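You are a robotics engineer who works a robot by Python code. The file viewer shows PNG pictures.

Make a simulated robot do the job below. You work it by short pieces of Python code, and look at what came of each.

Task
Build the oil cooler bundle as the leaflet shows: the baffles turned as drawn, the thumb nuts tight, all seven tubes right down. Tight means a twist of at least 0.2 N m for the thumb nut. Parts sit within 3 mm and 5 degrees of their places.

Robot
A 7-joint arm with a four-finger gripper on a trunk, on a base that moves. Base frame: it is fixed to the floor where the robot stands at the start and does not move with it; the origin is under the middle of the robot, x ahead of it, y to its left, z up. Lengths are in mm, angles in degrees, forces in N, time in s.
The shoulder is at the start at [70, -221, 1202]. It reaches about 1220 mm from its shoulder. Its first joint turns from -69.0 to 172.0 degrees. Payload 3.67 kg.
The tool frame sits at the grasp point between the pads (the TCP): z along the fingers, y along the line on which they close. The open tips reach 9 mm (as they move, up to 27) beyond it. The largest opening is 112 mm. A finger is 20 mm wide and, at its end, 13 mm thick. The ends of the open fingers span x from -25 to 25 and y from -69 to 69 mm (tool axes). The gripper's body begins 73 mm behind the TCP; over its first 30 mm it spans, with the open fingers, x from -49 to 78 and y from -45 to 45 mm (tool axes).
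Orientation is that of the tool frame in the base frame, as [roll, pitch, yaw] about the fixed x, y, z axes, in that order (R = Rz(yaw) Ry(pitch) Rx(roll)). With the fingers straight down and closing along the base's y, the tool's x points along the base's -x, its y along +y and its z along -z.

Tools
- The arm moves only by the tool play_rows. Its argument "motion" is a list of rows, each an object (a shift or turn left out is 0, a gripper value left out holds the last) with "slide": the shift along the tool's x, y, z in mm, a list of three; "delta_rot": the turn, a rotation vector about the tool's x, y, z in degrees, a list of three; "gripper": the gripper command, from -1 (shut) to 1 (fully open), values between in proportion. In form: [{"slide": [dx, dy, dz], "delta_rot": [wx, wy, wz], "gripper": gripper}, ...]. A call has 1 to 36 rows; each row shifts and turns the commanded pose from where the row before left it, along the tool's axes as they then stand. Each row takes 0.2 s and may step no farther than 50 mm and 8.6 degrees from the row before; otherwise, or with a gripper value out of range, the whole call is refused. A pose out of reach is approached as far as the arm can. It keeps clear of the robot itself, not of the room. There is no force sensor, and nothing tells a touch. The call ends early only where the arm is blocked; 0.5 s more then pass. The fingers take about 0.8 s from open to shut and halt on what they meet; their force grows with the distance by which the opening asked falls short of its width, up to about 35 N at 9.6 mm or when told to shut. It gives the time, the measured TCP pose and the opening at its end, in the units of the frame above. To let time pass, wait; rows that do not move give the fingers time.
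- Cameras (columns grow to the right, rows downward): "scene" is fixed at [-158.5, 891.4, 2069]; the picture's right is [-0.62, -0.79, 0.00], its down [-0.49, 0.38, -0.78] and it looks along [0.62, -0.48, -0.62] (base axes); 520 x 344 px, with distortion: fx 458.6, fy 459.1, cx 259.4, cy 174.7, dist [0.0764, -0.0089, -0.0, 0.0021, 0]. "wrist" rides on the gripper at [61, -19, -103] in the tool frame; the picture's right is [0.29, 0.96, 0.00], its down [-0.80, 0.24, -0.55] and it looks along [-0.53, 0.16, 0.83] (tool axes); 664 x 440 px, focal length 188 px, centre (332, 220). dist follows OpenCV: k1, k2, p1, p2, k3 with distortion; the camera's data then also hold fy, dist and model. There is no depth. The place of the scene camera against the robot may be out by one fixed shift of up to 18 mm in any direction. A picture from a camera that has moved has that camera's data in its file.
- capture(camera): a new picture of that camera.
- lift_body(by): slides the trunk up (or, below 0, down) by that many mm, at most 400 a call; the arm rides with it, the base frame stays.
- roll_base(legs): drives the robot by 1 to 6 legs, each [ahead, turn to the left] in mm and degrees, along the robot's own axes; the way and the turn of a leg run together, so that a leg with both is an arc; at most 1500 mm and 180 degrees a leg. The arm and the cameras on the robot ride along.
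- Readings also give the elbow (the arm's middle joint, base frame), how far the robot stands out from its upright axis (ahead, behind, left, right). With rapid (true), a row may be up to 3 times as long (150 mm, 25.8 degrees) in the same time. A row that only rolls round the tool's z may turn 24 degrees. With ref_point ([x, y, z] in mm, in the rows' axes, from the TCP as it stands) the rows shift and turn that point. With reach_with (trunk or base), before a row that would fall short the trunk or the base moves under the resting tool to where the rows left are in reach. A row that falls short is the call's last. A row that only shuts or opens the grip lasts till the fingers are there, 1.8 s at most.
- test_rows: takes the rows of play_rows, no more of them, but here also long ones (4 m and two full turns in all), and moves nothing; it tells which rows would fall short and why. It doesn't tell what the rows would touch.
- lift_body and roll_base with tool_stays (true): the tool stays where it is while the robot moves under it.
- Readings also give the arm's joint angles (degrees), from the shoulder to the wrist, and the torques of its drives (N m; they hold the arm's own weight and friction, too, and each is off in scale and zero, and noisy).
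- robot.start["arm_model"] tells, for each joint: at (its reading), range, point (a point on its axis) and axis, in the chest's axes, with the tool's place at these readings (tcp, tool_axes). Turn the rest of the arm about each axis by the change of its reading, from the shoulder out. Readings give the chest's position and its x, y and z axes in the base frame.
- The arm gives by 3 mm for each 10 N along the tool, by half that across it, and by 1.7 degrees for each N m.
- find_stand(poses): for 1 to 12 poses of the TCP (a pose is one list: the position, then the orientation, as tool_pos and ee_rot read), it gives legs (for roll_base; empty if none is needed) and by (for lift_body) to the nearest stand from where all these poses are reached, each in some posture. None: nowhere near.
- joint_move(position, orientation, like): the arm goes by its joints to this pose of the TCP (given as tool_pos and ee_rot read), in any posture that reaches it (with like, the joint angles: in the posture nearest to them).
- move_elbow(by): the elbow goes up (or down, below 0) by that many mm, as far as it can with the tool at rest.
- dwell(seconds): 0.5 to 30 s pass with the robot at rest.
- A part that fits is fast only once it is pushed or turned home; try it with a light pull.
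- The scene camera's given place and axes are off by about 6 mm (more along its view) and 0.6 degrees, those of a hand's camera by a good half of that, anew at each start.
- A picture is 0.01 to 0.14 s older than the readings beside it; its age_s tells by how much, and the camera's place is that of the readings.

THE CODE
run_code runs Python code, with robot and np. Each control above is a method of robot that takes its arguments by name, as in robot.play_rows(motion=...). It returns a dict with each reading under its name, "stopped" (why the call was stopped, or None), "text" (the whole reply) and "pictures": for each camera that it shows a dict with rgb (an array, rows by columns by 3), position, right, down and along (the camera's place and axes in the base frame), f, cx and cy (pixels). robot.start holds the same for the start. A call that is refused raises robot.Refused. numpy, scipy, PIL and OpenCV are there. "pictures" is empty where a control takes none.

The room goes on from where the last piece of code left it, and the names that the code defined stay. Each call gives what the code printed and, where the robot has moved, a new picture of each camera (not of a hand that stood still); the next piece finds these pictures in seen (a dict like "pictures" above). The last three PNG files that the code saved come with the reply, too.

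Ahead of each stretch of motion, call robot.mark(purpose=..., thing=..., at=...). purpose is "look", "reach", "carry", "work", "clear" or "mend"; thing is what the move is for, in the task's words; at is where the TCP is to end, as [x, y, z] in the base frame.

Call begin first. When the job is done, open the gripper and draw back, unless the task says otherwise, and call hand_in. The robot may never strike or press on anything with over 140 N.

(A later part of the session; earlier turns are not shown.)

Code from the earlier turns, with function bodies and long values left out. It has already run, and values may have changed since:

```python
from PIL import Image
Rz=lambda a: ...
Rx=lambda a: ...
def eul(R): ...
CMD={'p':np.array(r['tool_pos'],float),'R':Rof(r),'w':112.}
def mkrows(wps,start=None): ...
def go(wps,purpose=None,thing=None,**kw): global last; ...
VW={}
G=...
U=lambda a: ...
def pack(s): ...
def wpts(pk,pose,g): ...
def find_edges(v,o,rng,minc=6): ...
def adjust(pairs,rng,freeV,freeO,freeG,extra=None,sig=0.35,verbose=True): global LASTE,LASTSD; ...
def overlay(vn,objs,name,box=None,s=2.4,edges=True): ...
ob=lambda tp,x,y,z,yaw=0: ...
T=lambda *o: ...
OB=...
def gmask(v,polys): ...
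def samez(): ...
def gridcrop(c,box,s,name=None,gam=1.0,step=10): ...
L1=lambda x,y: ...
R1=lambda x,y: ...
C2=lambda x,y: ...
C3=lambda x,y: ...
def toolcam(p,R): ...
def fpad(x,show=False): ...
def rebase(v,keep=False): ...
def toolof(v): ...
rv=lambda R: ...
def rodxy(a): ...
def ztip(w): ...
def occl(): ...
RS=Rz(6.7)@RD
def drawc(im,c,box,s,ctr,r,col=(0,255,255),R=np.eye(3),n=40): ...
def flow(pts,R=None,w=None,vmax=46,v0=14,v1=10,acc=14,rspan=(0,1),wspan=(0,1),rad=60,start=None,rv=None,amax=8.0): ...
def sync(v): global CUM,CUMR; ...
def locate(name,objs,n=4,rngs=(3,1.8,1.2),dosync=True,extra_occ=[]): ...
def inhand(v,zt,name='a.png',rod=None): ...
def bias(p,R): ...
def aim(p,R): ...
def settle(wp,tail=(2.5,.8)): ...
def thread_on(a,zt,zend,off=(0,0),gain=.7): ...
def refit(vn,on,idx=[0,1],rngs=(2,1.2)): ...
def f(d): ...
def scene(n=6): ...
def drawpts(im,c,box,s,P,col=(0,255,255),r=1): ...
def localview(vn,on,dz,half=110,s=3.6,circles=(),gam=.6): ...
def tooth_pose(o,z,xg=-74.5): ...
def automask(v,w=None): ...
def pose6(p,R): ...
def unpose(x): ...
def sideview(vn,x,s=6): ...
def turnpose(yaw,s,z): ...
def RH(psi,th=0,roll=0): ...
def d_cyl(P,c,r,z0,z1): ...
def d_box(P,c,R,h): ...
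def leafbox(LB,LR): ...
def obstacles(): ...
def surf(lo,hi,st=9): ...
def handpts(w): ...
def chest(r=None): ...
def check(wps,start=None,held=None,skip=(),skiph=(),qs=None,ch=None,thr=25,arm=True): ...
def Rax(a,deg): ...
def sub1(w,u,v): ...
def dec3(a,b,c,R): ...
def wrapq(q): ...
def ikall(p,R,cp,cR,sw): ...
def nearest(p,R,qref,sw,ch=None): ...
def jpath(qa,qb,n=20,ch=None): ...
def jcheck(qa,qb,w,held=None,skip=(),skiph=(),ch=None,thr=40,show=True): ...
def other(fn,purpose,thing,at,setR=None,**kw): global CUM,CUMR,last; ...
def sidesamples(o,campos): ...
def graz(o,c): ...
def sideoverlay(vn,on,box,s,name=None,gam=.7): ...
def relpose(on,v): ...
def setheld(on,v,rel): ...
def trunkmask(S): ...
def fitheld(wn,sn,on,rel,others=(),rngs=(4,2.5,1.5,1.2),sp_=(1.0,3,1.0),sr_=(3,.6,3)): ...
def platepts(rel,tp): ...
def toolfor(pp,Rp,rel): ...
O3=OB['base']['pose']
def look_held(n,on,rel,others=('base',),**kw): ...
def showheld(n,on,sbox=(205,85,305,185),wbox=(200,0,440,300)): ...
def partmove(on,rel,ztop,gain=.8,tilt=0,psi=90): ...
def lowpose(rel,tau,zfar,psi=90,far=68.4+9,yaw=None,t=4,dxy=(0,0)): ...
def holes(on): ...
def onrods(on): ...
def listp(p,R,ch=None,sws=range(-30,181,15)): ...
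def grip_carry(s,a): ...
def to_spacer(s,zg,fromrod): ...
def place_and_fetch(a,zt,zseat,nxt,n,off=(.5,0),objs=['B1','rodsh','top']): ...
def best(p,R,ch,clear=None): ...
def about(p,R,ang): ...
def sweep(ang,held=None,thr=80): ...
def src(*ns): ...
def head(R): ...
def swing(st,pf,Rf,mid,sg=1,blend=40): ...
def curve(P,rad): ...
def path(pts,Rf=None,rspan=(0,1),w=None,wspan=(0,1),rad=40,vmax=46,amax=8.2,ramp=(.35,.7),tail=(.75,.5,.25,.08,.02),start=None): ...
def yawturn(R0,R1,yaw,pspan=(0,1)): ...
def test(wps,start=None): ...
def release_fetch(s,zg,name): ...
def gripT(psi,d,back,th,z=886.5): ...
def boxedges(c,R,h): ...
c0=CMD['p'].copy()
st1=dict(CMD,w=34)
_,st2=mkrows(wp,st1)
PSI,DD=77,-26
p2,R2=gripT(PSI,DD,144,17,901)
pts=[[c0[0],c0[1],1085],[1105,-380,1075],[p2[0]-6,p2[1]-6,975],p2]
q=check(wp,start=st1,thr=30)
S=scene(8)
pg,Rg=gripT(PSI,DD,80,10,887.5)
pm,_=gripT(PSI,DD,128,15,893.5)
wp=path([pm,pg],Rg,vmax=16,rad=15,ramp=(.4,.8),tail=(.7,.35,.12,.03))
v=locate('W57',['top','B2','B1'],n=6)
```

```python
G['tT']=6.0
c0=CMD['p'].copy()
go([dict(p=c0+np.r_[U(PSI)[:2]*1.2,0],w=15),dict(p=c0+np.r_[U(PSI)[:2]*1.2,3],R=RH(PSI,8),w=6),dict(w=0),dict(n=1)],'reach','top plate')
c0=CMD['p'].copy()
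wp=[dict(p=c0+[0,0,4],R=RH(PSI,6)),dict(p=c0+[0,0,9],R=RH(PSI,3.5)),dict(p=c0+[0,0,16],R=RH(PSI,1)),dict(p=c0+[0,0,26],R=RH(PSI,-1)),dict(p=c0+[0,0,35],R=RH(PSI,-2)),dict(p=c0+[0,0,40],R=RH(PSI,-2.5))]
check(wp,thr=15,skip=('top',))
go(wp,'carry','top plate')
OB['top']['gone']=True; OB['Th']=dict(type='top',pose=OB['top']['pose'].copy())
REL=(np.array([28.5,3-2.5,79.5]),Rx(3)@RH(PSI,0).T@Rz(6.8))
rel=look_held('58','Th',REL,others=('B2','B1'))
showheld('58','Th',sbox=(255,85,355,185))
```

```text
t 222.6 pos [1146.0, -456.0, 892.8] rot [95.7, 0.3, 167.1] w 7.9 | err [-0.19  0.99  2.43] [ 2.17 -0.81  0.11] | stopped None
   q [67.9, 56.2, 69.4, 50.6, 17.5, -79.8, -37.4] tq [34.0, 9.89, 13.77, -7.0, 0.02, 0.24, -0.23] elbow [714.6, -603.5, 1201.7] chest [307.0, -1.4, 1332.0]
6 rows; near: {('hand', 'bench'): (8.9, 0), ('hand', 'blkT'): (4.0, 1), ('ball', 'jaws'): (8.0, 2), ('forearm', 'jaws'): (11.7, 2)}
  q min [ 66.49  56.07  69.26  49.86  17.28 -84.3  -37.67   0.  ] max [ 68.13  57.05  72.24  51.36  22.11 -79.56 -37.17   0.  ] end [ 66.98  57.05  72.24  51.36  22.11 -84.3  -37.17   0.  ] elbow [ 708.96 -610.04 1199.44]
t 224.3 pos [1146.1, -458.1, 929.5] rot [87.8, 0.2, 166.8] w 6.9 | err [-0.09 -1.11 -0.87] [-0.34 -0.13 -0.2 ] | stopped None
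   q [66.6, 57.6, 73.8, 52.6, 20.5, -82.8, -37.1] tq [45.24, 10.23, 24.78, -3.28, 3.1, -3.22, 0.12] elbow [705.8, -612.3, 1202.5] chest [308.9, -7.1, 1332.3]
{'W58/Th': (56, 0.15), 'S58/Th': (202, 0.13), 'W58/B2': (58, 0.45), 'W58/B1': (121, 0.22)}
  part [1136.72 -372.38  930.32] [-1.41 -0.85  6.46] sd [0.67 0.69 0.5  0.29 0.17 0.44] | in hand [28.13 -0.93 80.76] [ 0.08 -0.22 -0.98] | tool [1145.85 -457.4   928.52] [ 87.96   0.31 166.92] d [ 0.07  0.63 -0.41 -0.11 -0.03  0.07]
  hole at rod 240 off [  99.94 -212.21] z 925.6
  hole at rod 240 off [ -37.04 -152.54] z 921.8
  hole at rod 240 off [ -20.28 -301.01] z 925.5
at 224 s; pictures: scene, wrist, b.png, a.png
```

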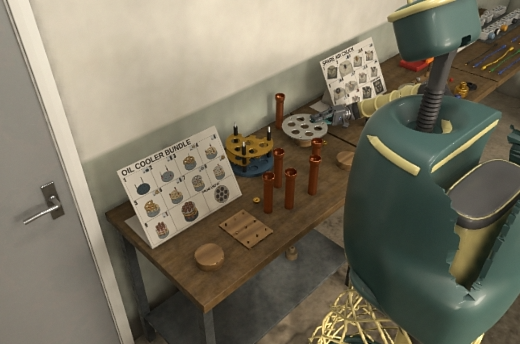

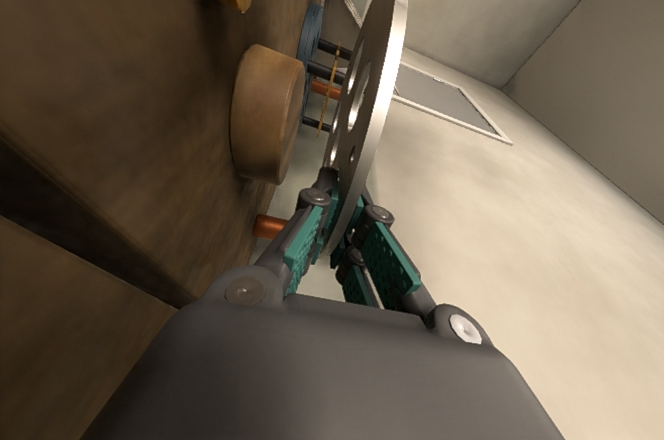

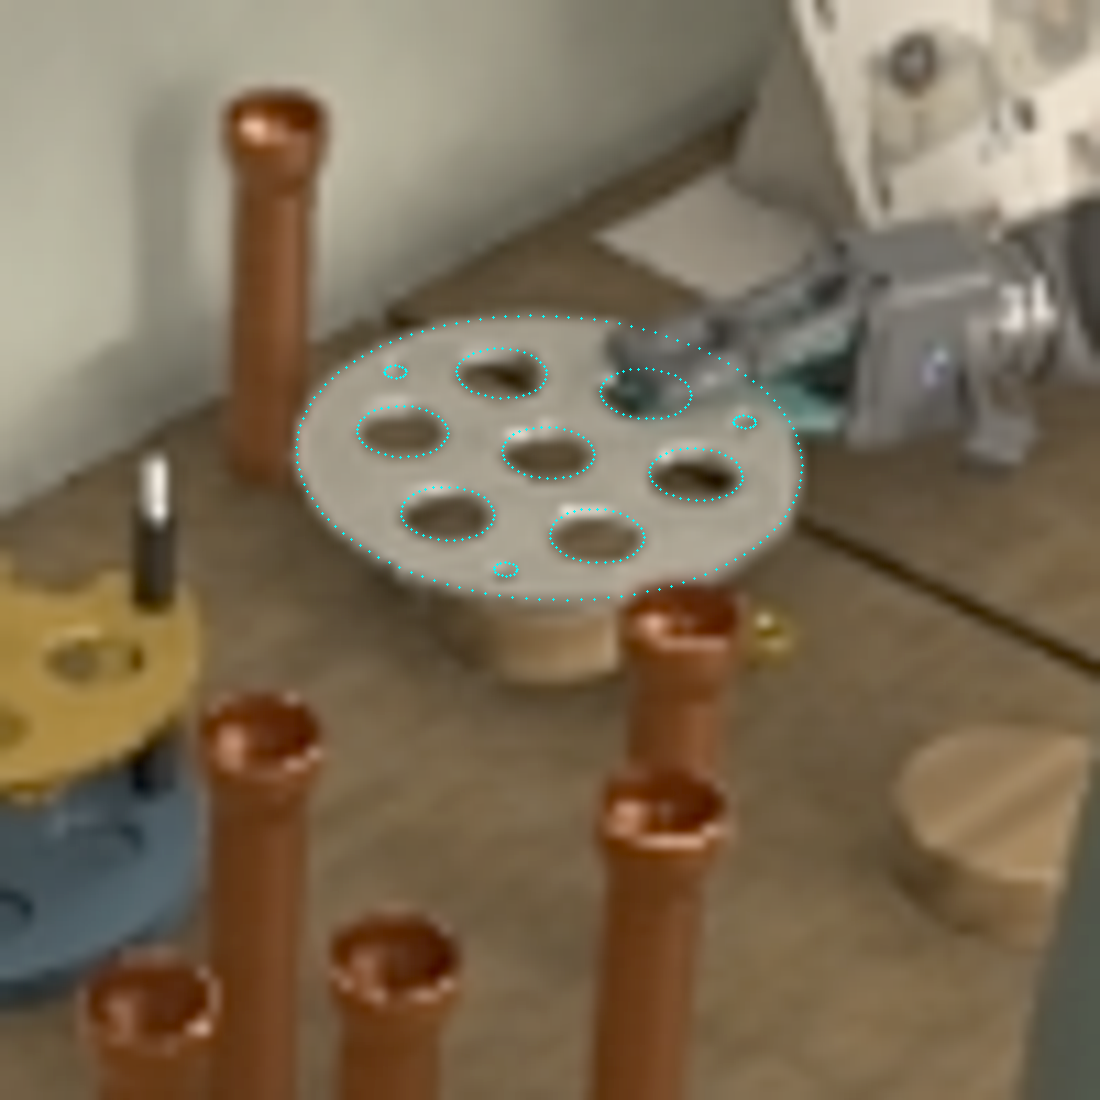

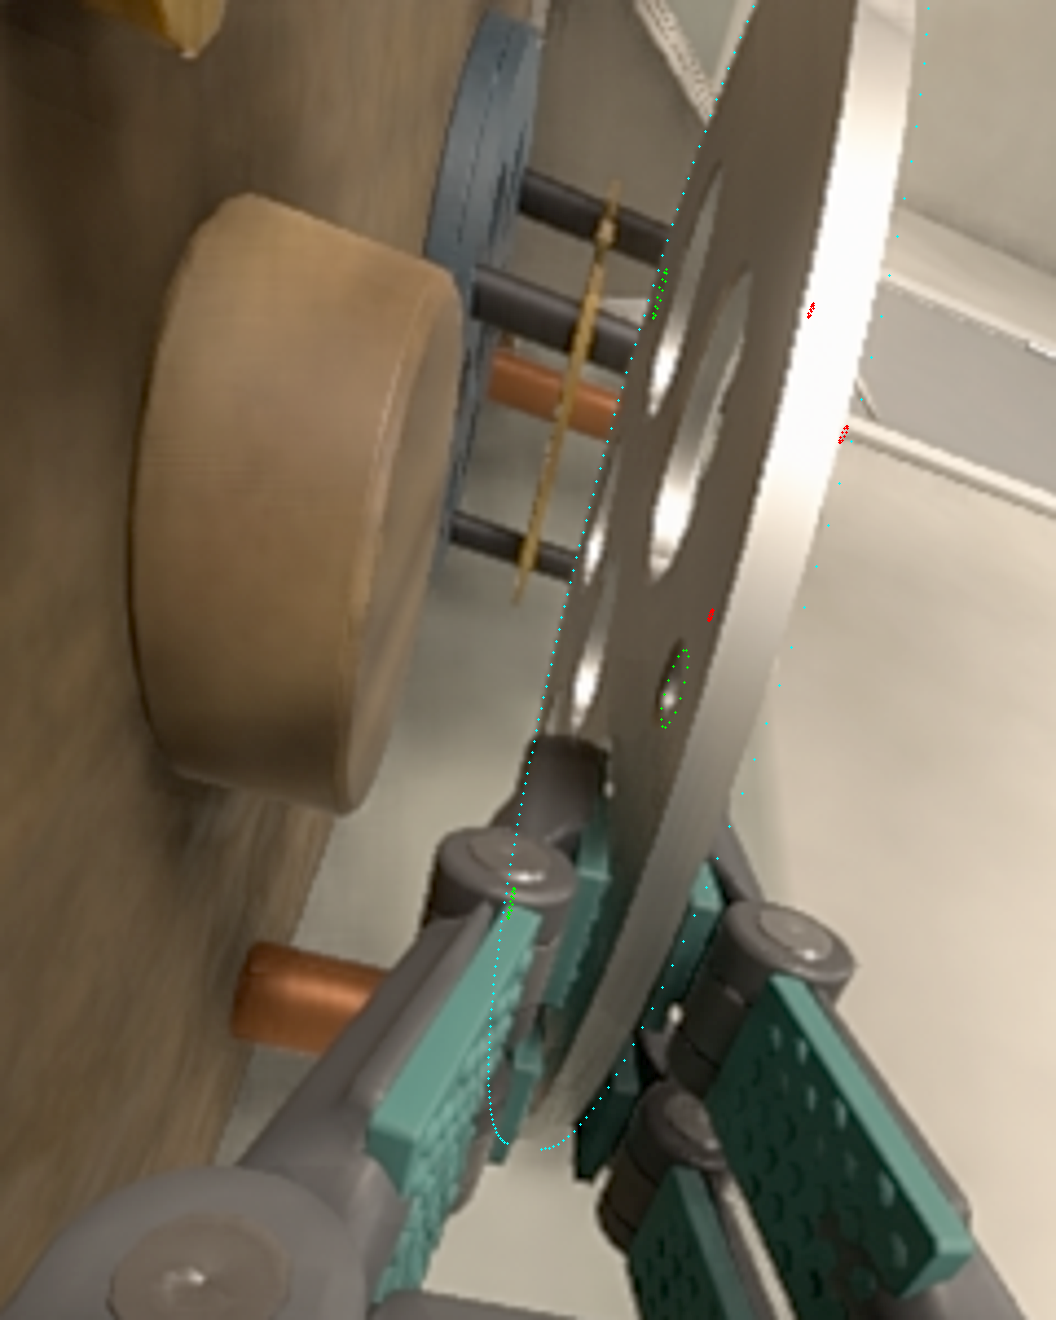

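```python
REL=rel; HP=platepts(REL,'top')
pf,Rf=toolfor([O3[0],O3[1],1041],Rz(O3[5]),REL); c0=CMD['p'].copy(); print(pf,eul(Rf))
wp=path([[c0[0]+2,c0[1]+25,1052],[pf[0],pf[1]-30,pf[2]+9],pf],Rf,rspan=(0,.6),rad=[55,25],vmax=38,ramp=(.25,.5,.75),tail=(.75,.5,.3,.12,.04))
check(wp,held=HP,thr=35); test(wp)
go(wp,'carry','top plate')
OB['rodsh']['rodz']=(133,150)
rel=look_held('59','Th',REL,others=('B2','B1'))
showheld('59','Th')
```

```text
[1166.28 -155.61 1037.11] [ 86.91  -0.97 168.  ]
15 rows; near: {('hand', 'leaflet2'): (34.5, 0), ('ball', 'bench'): (30.2, 0), ('ball', 'jaws'): (15.1, 0), ('forearm', 'jaws'): (28.2, 0), ('held', 'tF'): (28.7, 3), ('held', 'rod240'): (15.8, 14), ('held', 'rod0'): (15.8, 14), ('hand', 'rod240'): (15.3, 14), ('held', 'rod120'): (15.8, 14)}
  q min [ 67.47  53.93  73.76  54.24  17.21 -82.07 -36.67   0.  ] max [ 77.07  64.57  77.32  82.54  22.08 -49.9  -30.2    0.  ] end [ 75.14  53.93  77.32  82.54  22.08 -49.9  -36.39   0.  ] elbow [ 748.04 -594.16 1234.68]
15 every row is in reach
t 228.4 pos [1166.9, -155.6, 1043.2] rot [86.2, -1.1, 168.1] w 6.6 | err [0.62 0.01 6.09] [ 0.73 -0.02  0.08] | stopped None
   q [76.1, 54.0, 76.2, 82.4, 23.6, -51.1, -36.9] tq [48.1, 4.05, 33.79, 3.96, 2.72, -3.34, 0.37] elbow [745.2, -588.8, 1243.6] chest [306.8, -0.8, 1329.9]
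{'W59/Th': (89, 0.15), 'S59/Th': (162, 0.17), 'W59/B2': (67, 0.31), 'W59/B1': (90, 0.18)}
  part [1155.04  -71.34 1046.6 ] [ 1.14 -0.19  7.48] sd [0.4  0.38 0.21 0.1  0.14 0.43] | in hand [28.78 -1.18 81.43] [-0.56 -0.16  0.19] | tool [1166.39 -156.85 1042.08] [ 86.33  -0.97 168.12] d [ 0.24 -1.22 -0.98 -0.14 -0.03 -0.04]
  hole at rod 0 off [-0.54 -0.45] z 1040.9
  hole at rod 120 off [-0.48 -0.33] z 1041.9
  hole at rod 240 off [-0.62 -0.32] z 1039.0
at 228 s; pictures: scene, wrist, b.png, a.png
```

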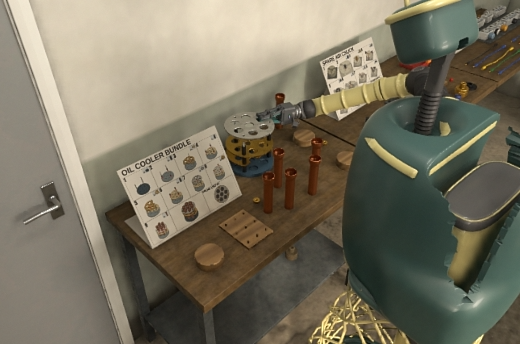

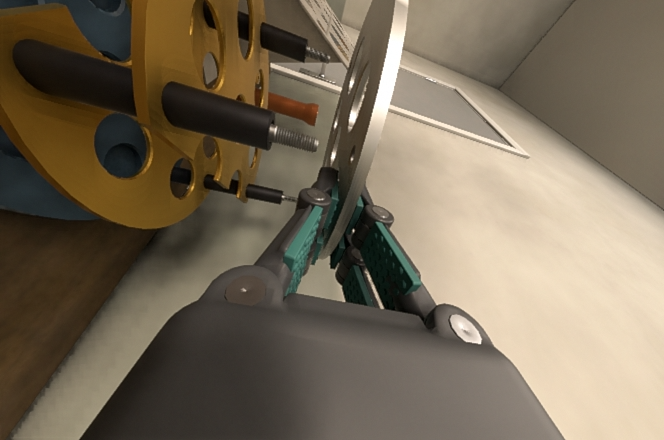

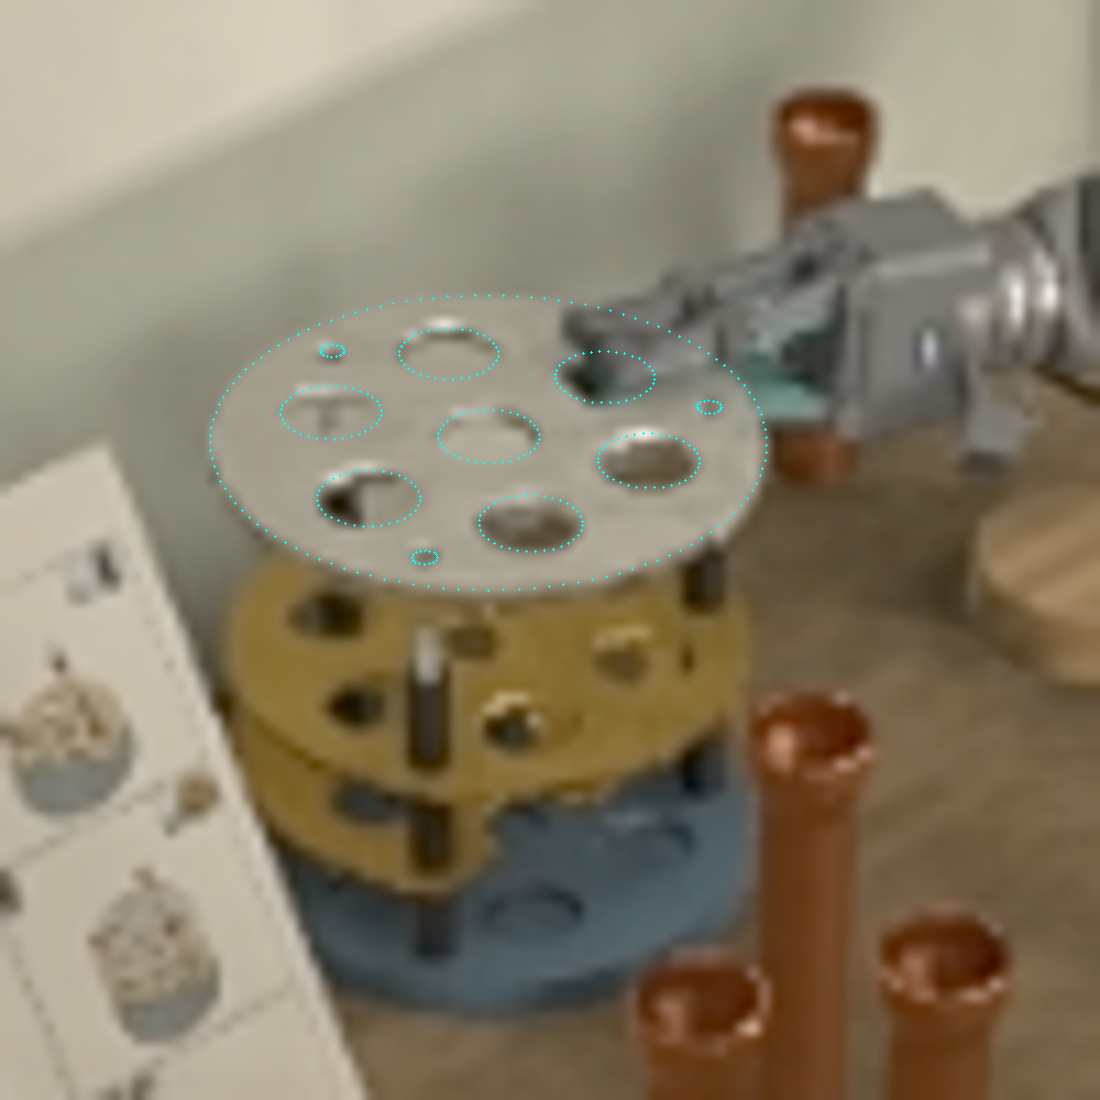

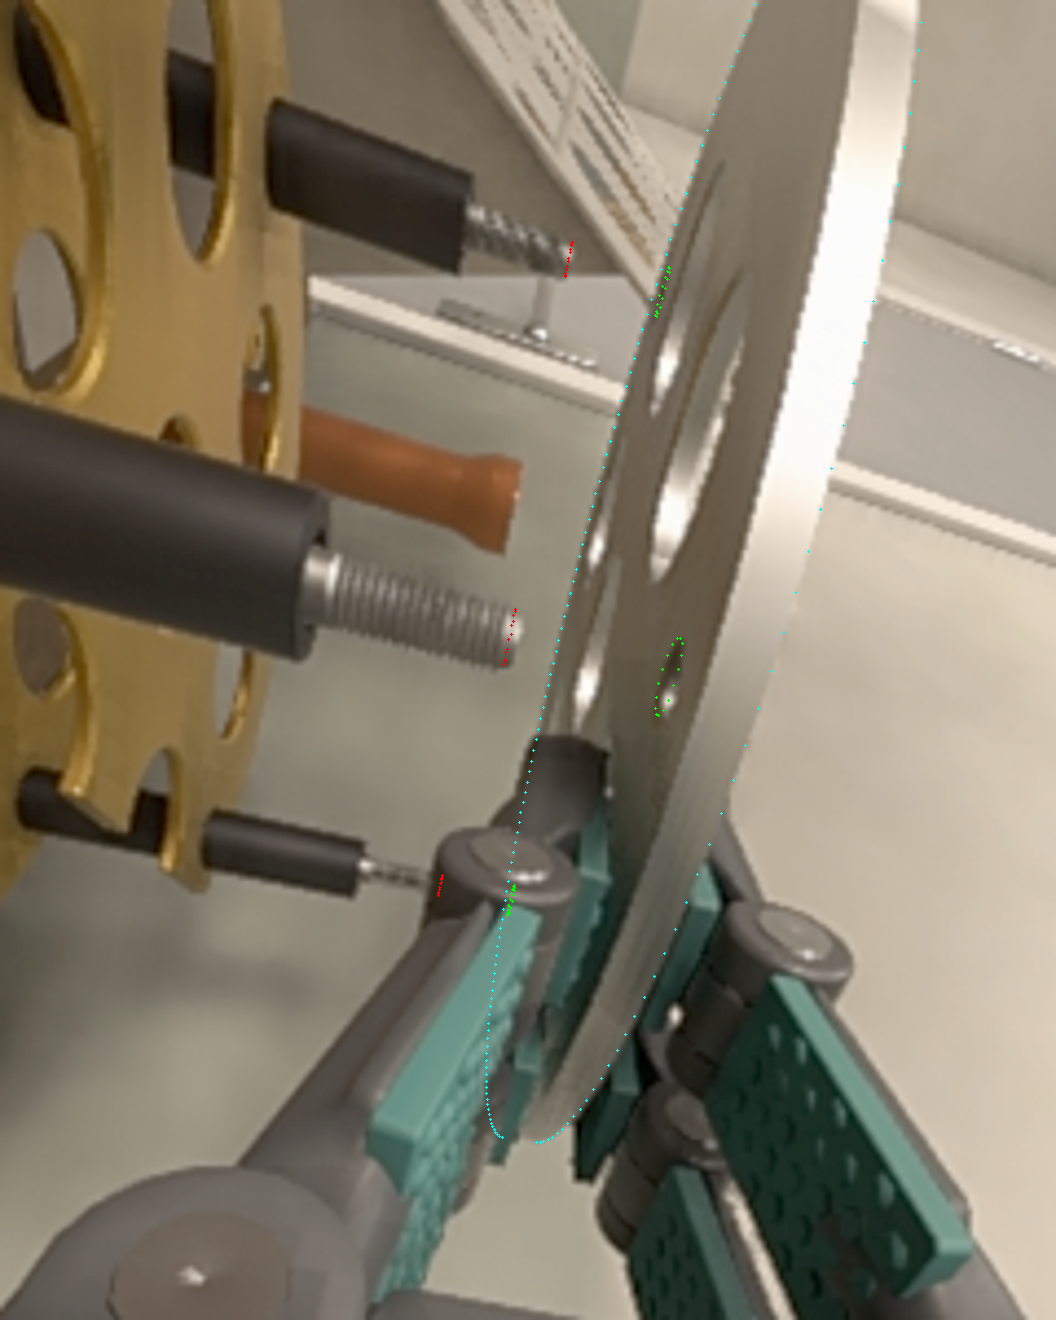

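```python
REL=rel
p_,R_=partmove('Th',REL,1030.5,gain=.8)
print(p_-CMD['p'],rv(R_@CMD['R'].T))
go(path([p_],R_,vmax=6,ramp=(.6,),tail=(.6,.2,.02)),'carry','top plate')
rel=look_held('60','Th',REL,others=('B2','B1'))
showheld('60','Th')
```

```text
[  0.51   0.34 -14.73] [-0.92  0.03  0.04]
t 229.7 pos [1167.1, -155.2, 1029.2] rot [87.0, -0.9, 168.1] w 6.6 | err [0.21 1.31 1.85] [ 0.26  0.04 -0.05] | stopped None
   q [75.5, 53.4, 75.8, 81.3, 23.3, -51.3, -37.5] tq [48.88, 4.25, 33.86, 3.79, 2.65, -3.37, 0.25] elbow [744.4, -585.1, 1237.1] chest [307.0, -0.8, 1329.9]
{'W60/Th': (83, 0.17), 'S60/Th': (166, 0.21), 'W60/B2': (75, 0.34), 'W60/B1': (84, 0.22)}
  part [1155.64  -71.09 1031.03] [ 0.43 -0.07  7.37] sd [0.41 0.38 0.21 0.1  0.15 0.44] | in hand [28.82 -1.13 81.58] [-0.   -0.18 -0.03] | tool [1167.09 -156.78 1027.52] [ 87.04  -0.87 168.17] d [-0.24 -1.37 -1.26 -0.05 -0.    0.01]
  hole at rod 0 off [ 0.08 -0.44] z 1025.1
  hole at rod 120 off [ 0.25 -0.05] z 1025.5
  hole at rod 240 off [-0.18 -0.1 ] z 1024.4
at 230 s; pictures: scene, wrist, b.png, a.png
```

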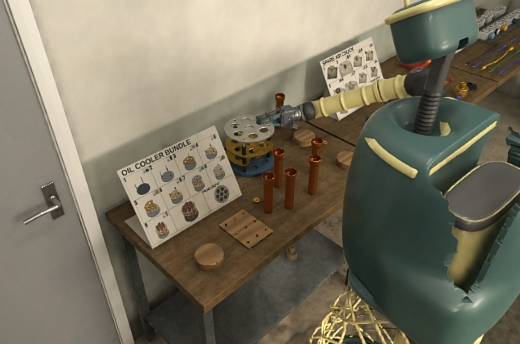

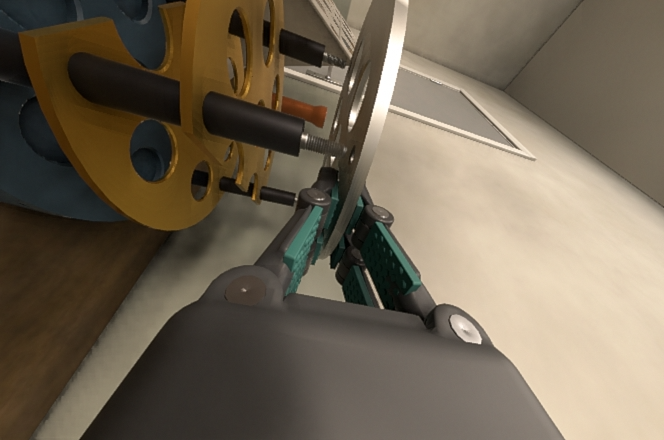

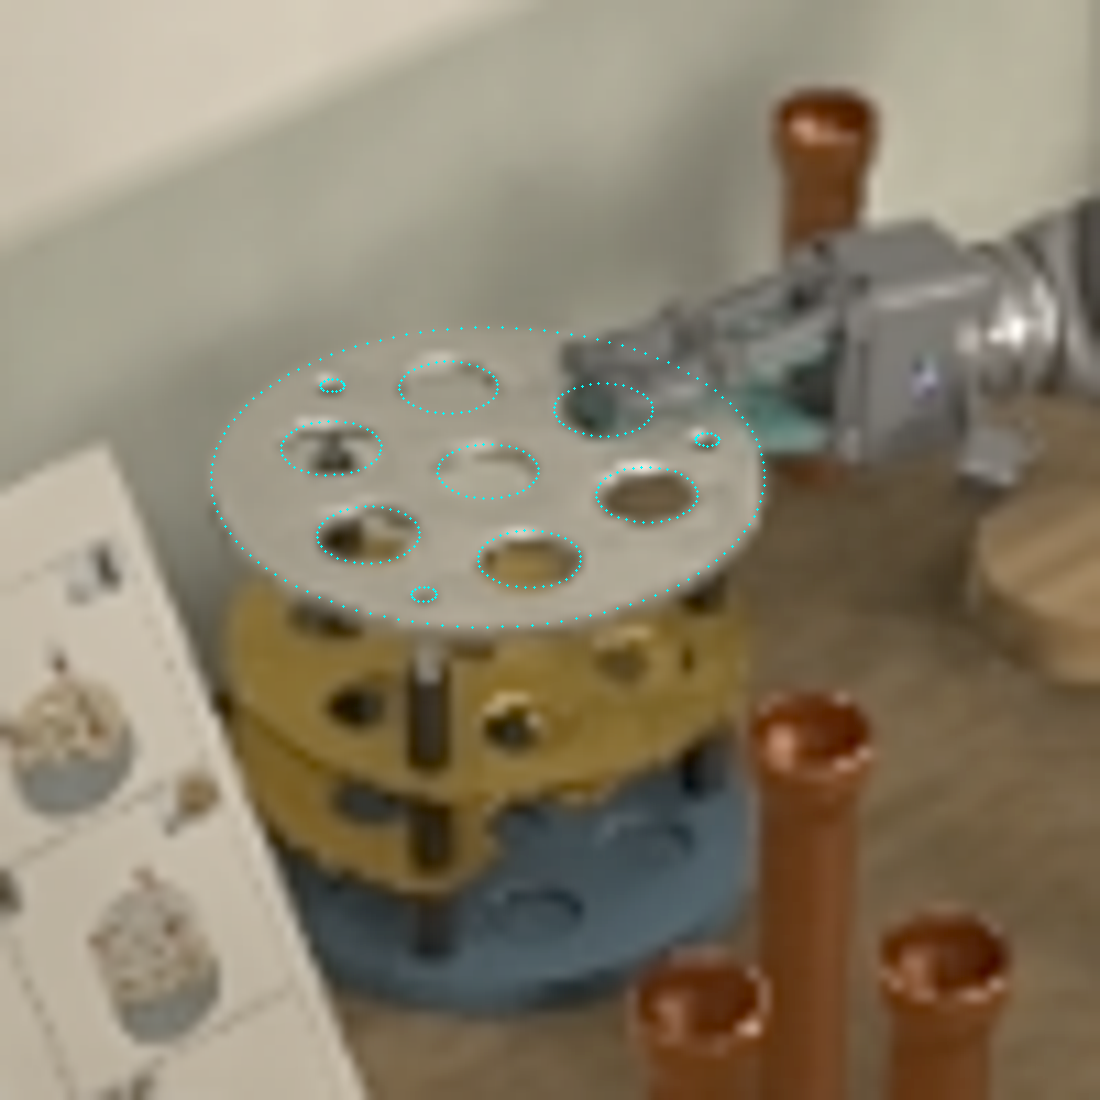

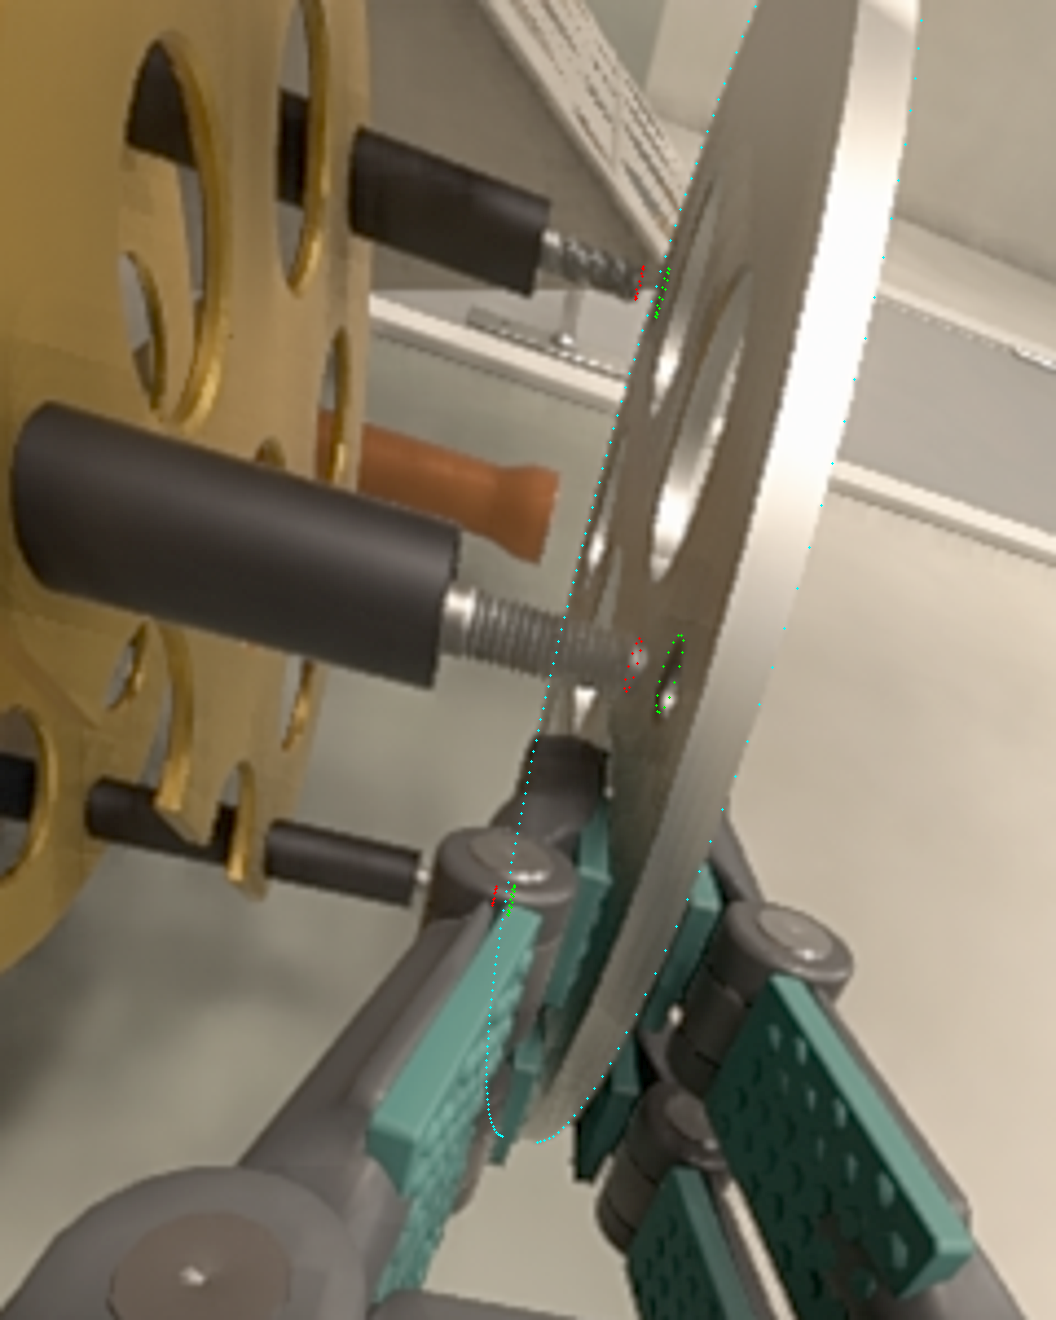

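```python
REL=rel
p_,R_=partmove('Th',REL,1028,gain=.7)
go([dict(p=p_,R=R_,n=1),dict(p=p_-[0,0,12],v=3)],'carry','top plate')
rel=look_held('61','Th',REL,others=('B2','B1'))
showheld('61','Th')
```

```text
t 231.4 pos [1167.1, -154.8, 1014.0] rot [87.6, -0.9, 168.1] w 6.6 | err [-0.13  1.81  1.06] [-0.24  0.13 -0.18] | stopped None
   q [74.0, 52.7, 76.3, 80.1, 22.6, -51.5, -37.8] tq [47.92, 2.45, 33.08, 4.92, 2.62, -3.48, 0.23] elbow [752.1, -581.3, 1232.5] chest [306.8, -1.4, 1335.4]
{'W61/Th': (64, 0.14), 'S61/Th': (155, 0.15), 'W61/B2': (52, 0.3), 'W61/B1': (81, 0.18)}
  part [1155.52  -70.04 1016.03] [-0.1   0.13  7.34] sd [0.42 0.38 0.24 0.11 0.18 0.45] | in hand [28.88 -0.9  81.63] [-0.11  0.01 -0.02] | tool [1166.95 -155.83 1013.22] [ 87.71  -0.91 168.13] d [ 0.03 -0.99 -1.42 -0.06  0.03 -0.02]
  hole at rod 0 off [-0.05  0.51] z 1009.8
  hole at rod 120 off [0.14 0.98] z 1010.0
  hole at rod 240 off [-0.36  0.91] z 1010.3
at 231 s; pictures: scene, wrist, b.png, a.png
```

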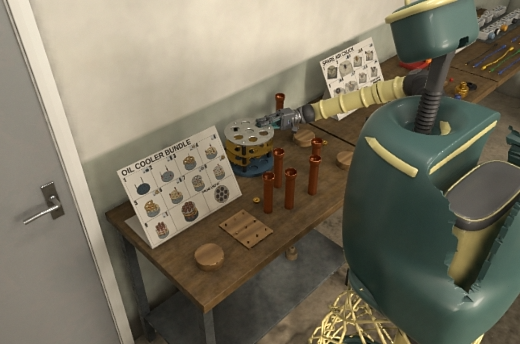

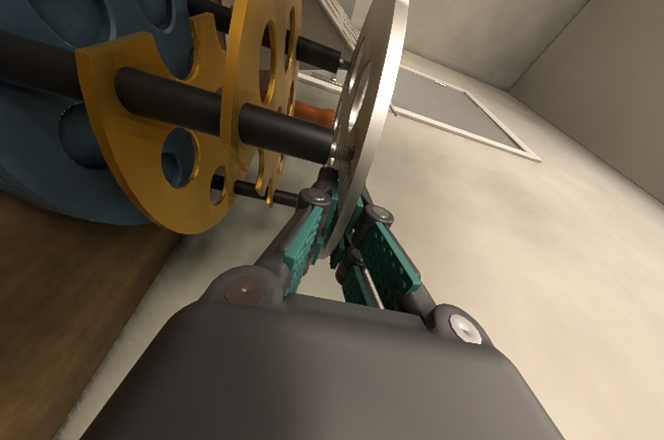

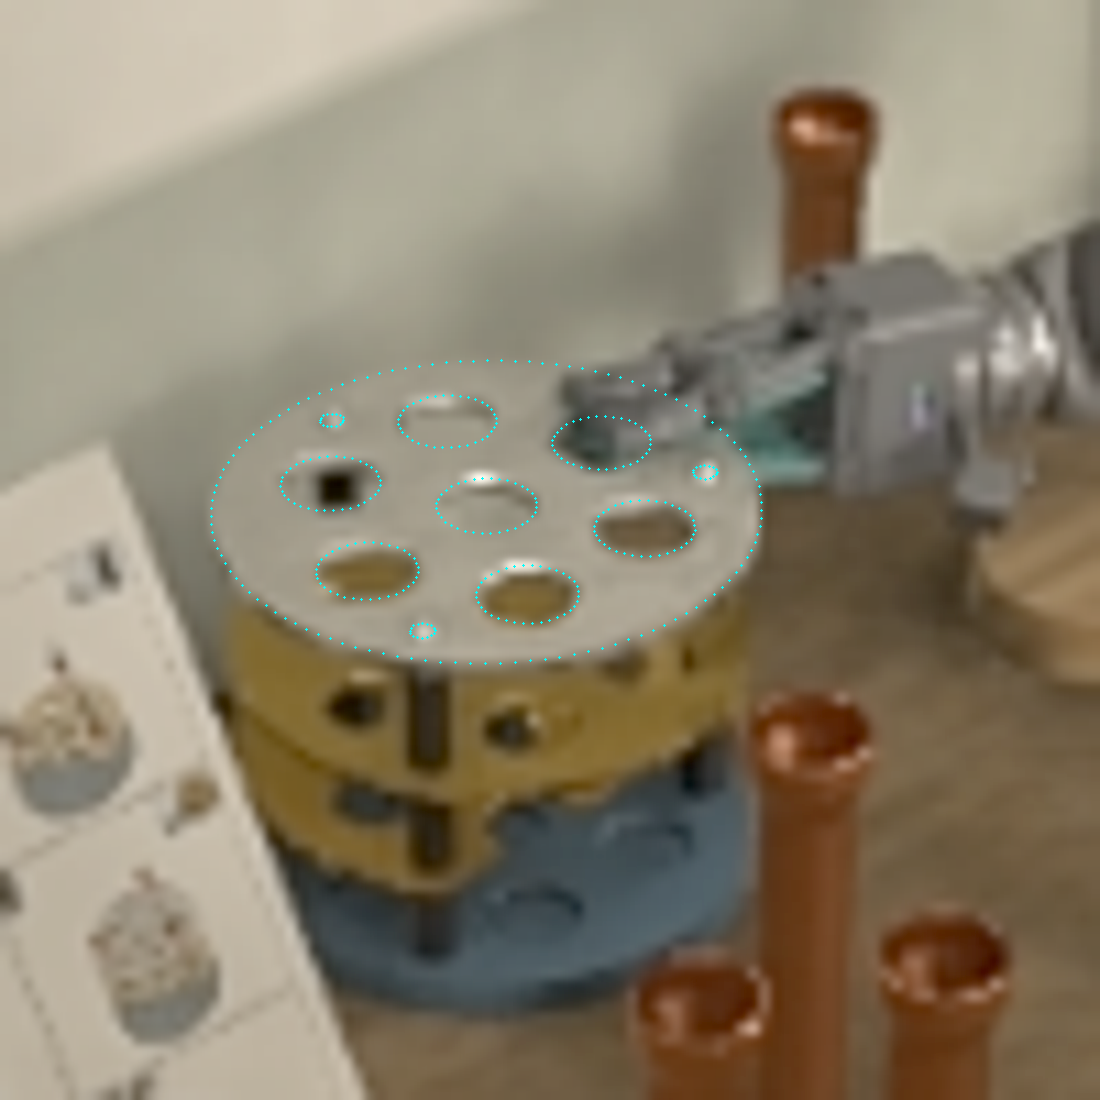

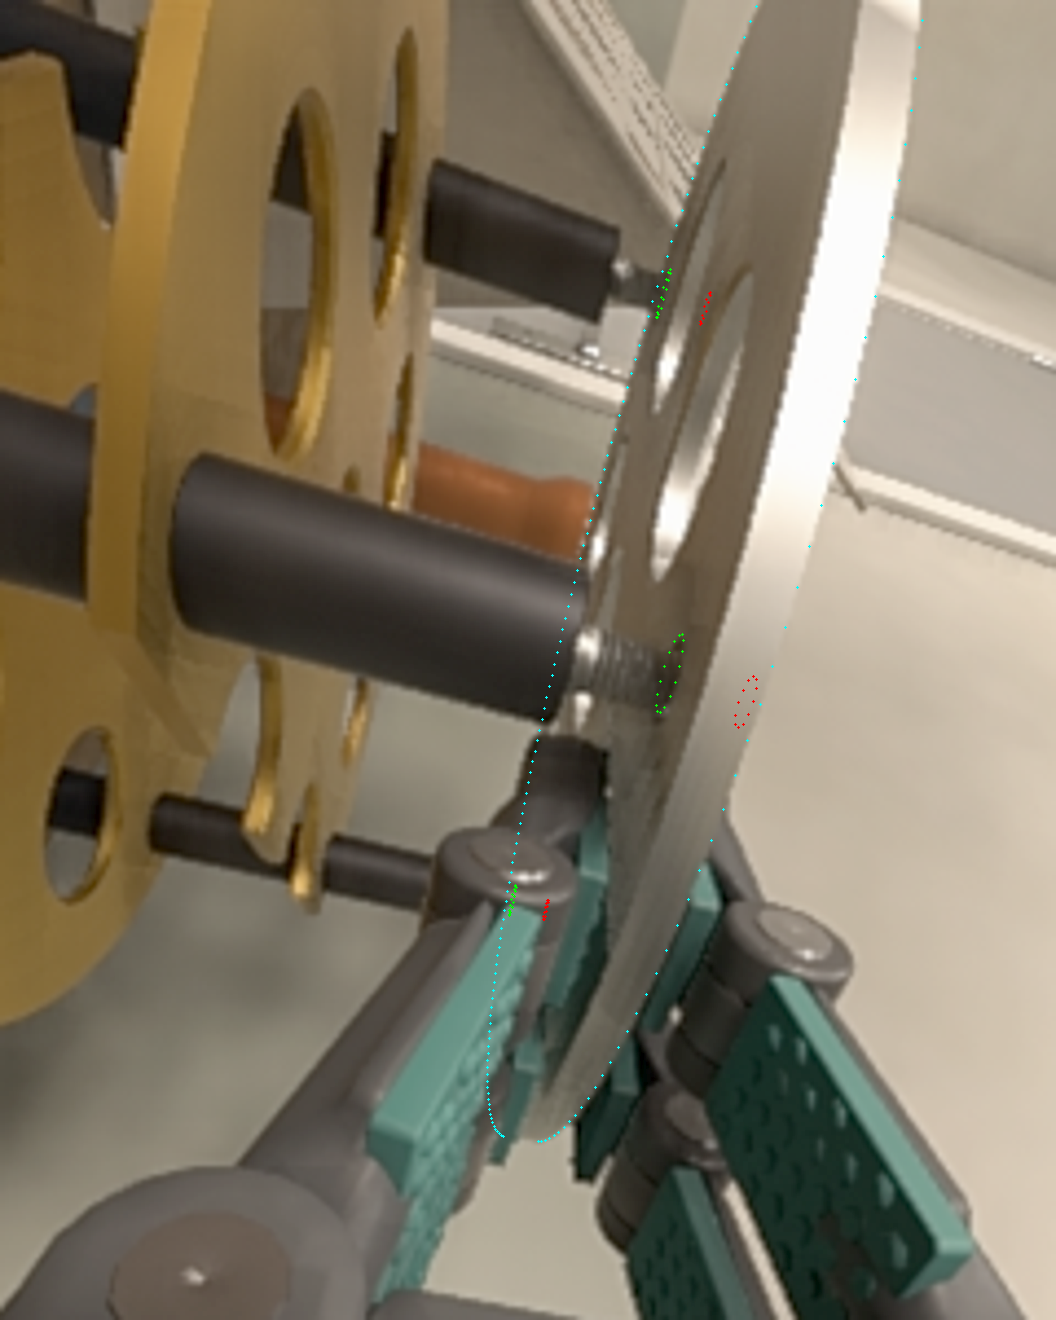

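```python
REL=rel
p_,R_=partmove('Th',REL,1002.6,gain=.7)
go([dict(p=(p_+CMD['p'])/2,R=R_,n=2),dict(p=p_+[0,0,1],R=R_,n=2),dict(p=p_,R=Rax(U(PSI+90),.8)@R_),dict(n=1)],'carry','top plate')
rel=look_held('62','Th',REL,others=('B2','B1'))
showheld('62','Th')
```

```text
t 232.8 pos [1165.3, -155.7, 1001.8] rot [88.1, -1.1, 168.2] w 6.5 | err [-1.91  0.67  2.12] [ 0.36  0.17 -0.06] | stopped None
   q [73.4, 52.2, 75.9, 79.2, 22.5, -51.8, -38.2] tq [44.15, 3.4, 29.57, 4.37, 2.1, -3.13, 0.33] elbow [751.9, -577.6, 1224.3] chest [306.8, -0.5, 1334.4]
{'W62/Th': (64, 0.15), 'S62/Th': (167, 0.16), 'W62/B2': (44, 0.29), 'W62/B1': (111, 0.23)}
  part [1154.87  -70.32 1004.21] [0.09 0.38 7.37] sd [0.42 0.38 0.24 0.11 0.17 0.46] | in hand [28.62 -0.23 81.86] [-0.36 -0.04  0.2 ] | tool [1166.09 -156.25 1001.05] [ 87.98  -1.   168.19] d [ 0.24 -0.75 -0.7   0.11 -0.05  0.02]
  hole at rod 0 off [-0.74  0.29] z 997.6
  hole at rod 120 off [-0.57  0.68] z 998.6
  hole at rod 240 off [-0.99  0.63] z 998.4
at 233 s; pictures: scene, wrist, b.png, a.png
```

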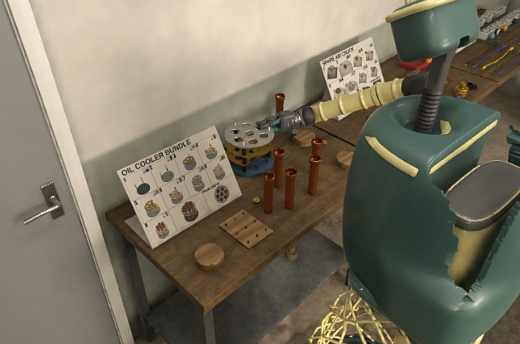

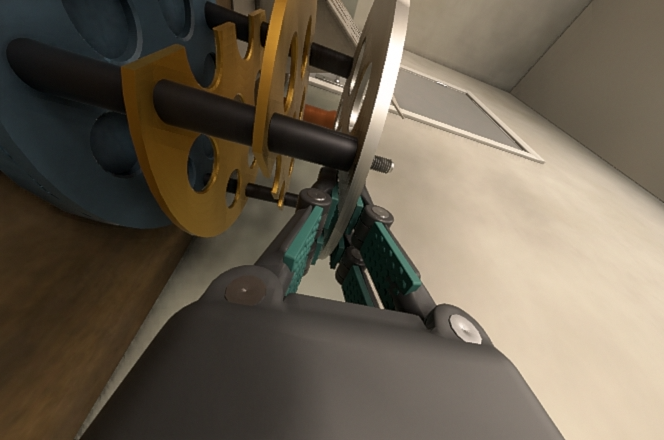

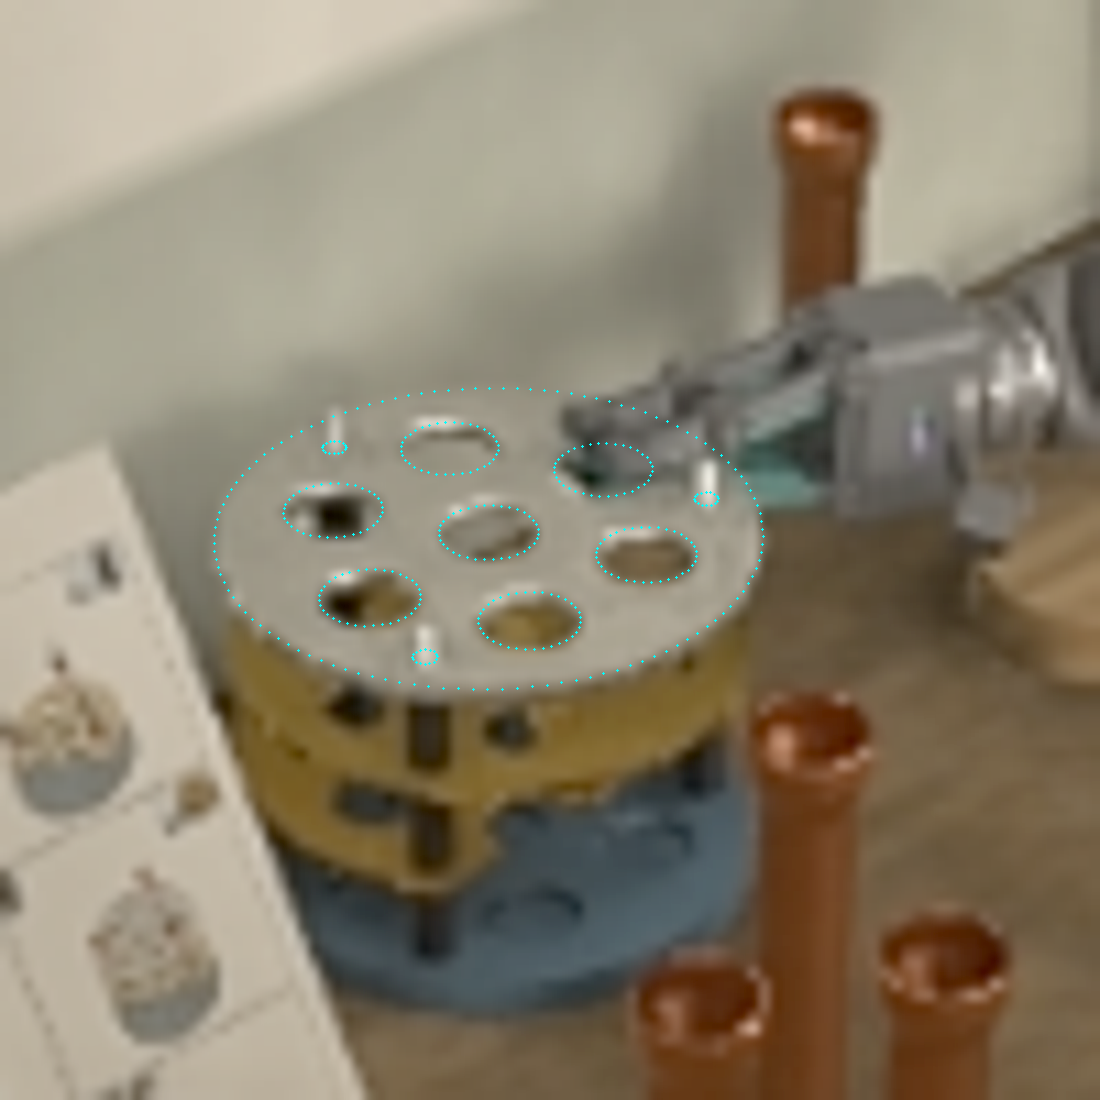

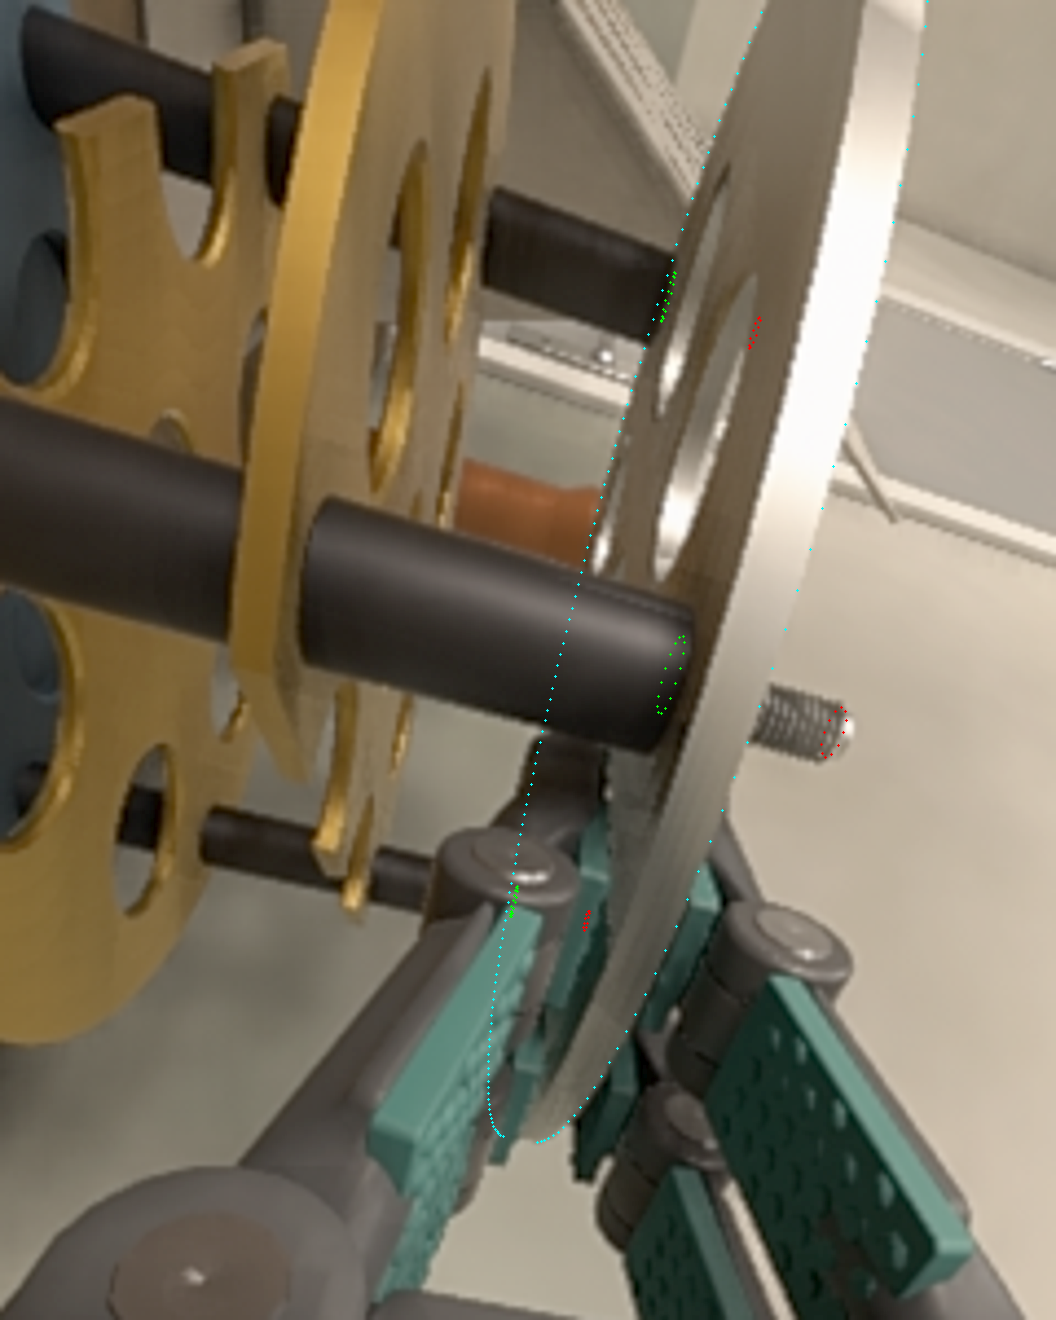

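```python
OB['TP']=dict(type='top',pose=np.array([O3[0],O3[1],1003.8,0,0,7.45])); OB['Th']['gone']=True
c0=CMD['p'].copy(); z_=U(PSI+1.1)
wp1=[dict(w=14),dict(w=26),dict(n=1)]+flow([c0-z_*64+[0,0,-1]],v0=8,v1=20,vmax=26,start=dict(CMD,w=26))
check(wp1,thr=20)
go(wp1,'clear','top plate')
v=locate('W63',['B2','B1'],n=6)
S=scene(8); VW['S63']=S; S['occl']=[]; trunkmask(S)
for rg in(2,1.2): out=adjust([('W63','TP'),('S63','TP')],rg,{},{'TP':[0,1,2,3,4,5]},[],lambda:np.r_[(OB['TP']['pose'][:2]-O3[:2])/1.5],verbose=False)
print(OB['TP']['pose'],out)
showheld('63','TP',wbox=(240,20,480,280))
def RP(phi): return RS@Rz(phi)
n2=OB['nut2']['pose']; pn=np.r_[n2[:2],896]
wp=path([[1120,-320,1020],[n2[0],n2[1],1000],pn],RP(-75),rspan=(0,.8),w=44,rad=[50,60],ramp=(.5,.9))
q=check(wp,thr=45); test(wp); print([ztip(w) for w in(20,24,34,44,60,70)])
```

```text
7 rows; near: {('hand', 'rod240'): (8.3, 4), ('hand', 'B2'): (10.8, 2), ('hand', 'TP'): (3.3, 0)}
  q min [ 73.31  52.28  74.98  78.42  21.24 -56.84 -38.27   0.  ] max [ 73.44  56.37  75.96  79.07  22.54 -52.16 -37.33   0.  ] end [ 73.44  56.37  74.98  78.42  21.24 -56.84 -37.33   0.  ] elbow [ 726.87 -603.75 1234.2 ]
t 235.8 pos [1154.7, -216.7, 998.2] rot [88.3, -0.9, 168.2] w 26.1 | err [ 1.81  2.18 -1.85] [-0.34 -0.04  0.01] | stopped None
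   q [73.1, 56.2, 75.6, 78.5, 20.6, -56.2, -37.0] tq [37.17, 4.98, 22.49, 1.37, 0.95, -1.06, -0.22] elbow [727.3, -603.4, 1230.1] chest [305.0, -0.6, 1333.7]
W63 B2:83,0.31 B1:114,0.18
  tool [1153.99 -217.03  998.06] [ 88.29  -0.87 168.21] d [-0.19 -1.01 -0.8   0.04 -0.01  0.01] -cmd [ 1.1   1.85 -1.99] [-0.33 -0.07  0.03] cum [-2.51 -2.24  0.74] [-0.05  0.09  0.01]
[1155.31  -69.98 1003.54    0.17    0.07    7.71] {('W63', 'TP'): (114, 0.17), ('S63', 'TP'): (154, 0.11)}
21 rows; near: {('hand', 'rod240'): (31.0, 0), ('hand', 'B2'): (23.3, 0), ('hand', 'TP'): (20.0, 0), ('hand', 'blkT'): (9.3, 19), ('hand', 'nut2'): (11.2, 20), ('hand', 'bench'): (18.9, 20)}
  q min [ 74.71  56.23  45.65  73.65 -85.82 -72.47 -48.46   0.  ] max [109.42  63.39  74.28  98.02  17.21 -57.4  -36.12   0.  ] end [103.76  61.02  45.65  95.72 -85.82 -57.4  -46.32   0.  ] elbow [ 699.07 -634.86 1373.85]
21 every row is in reach
[27.0, 27.0, 27.0, 26.115384615384617, 24.7, 21.68076923076923]
at 236 s; pictures: scene, wrist, b.png, a.png
```

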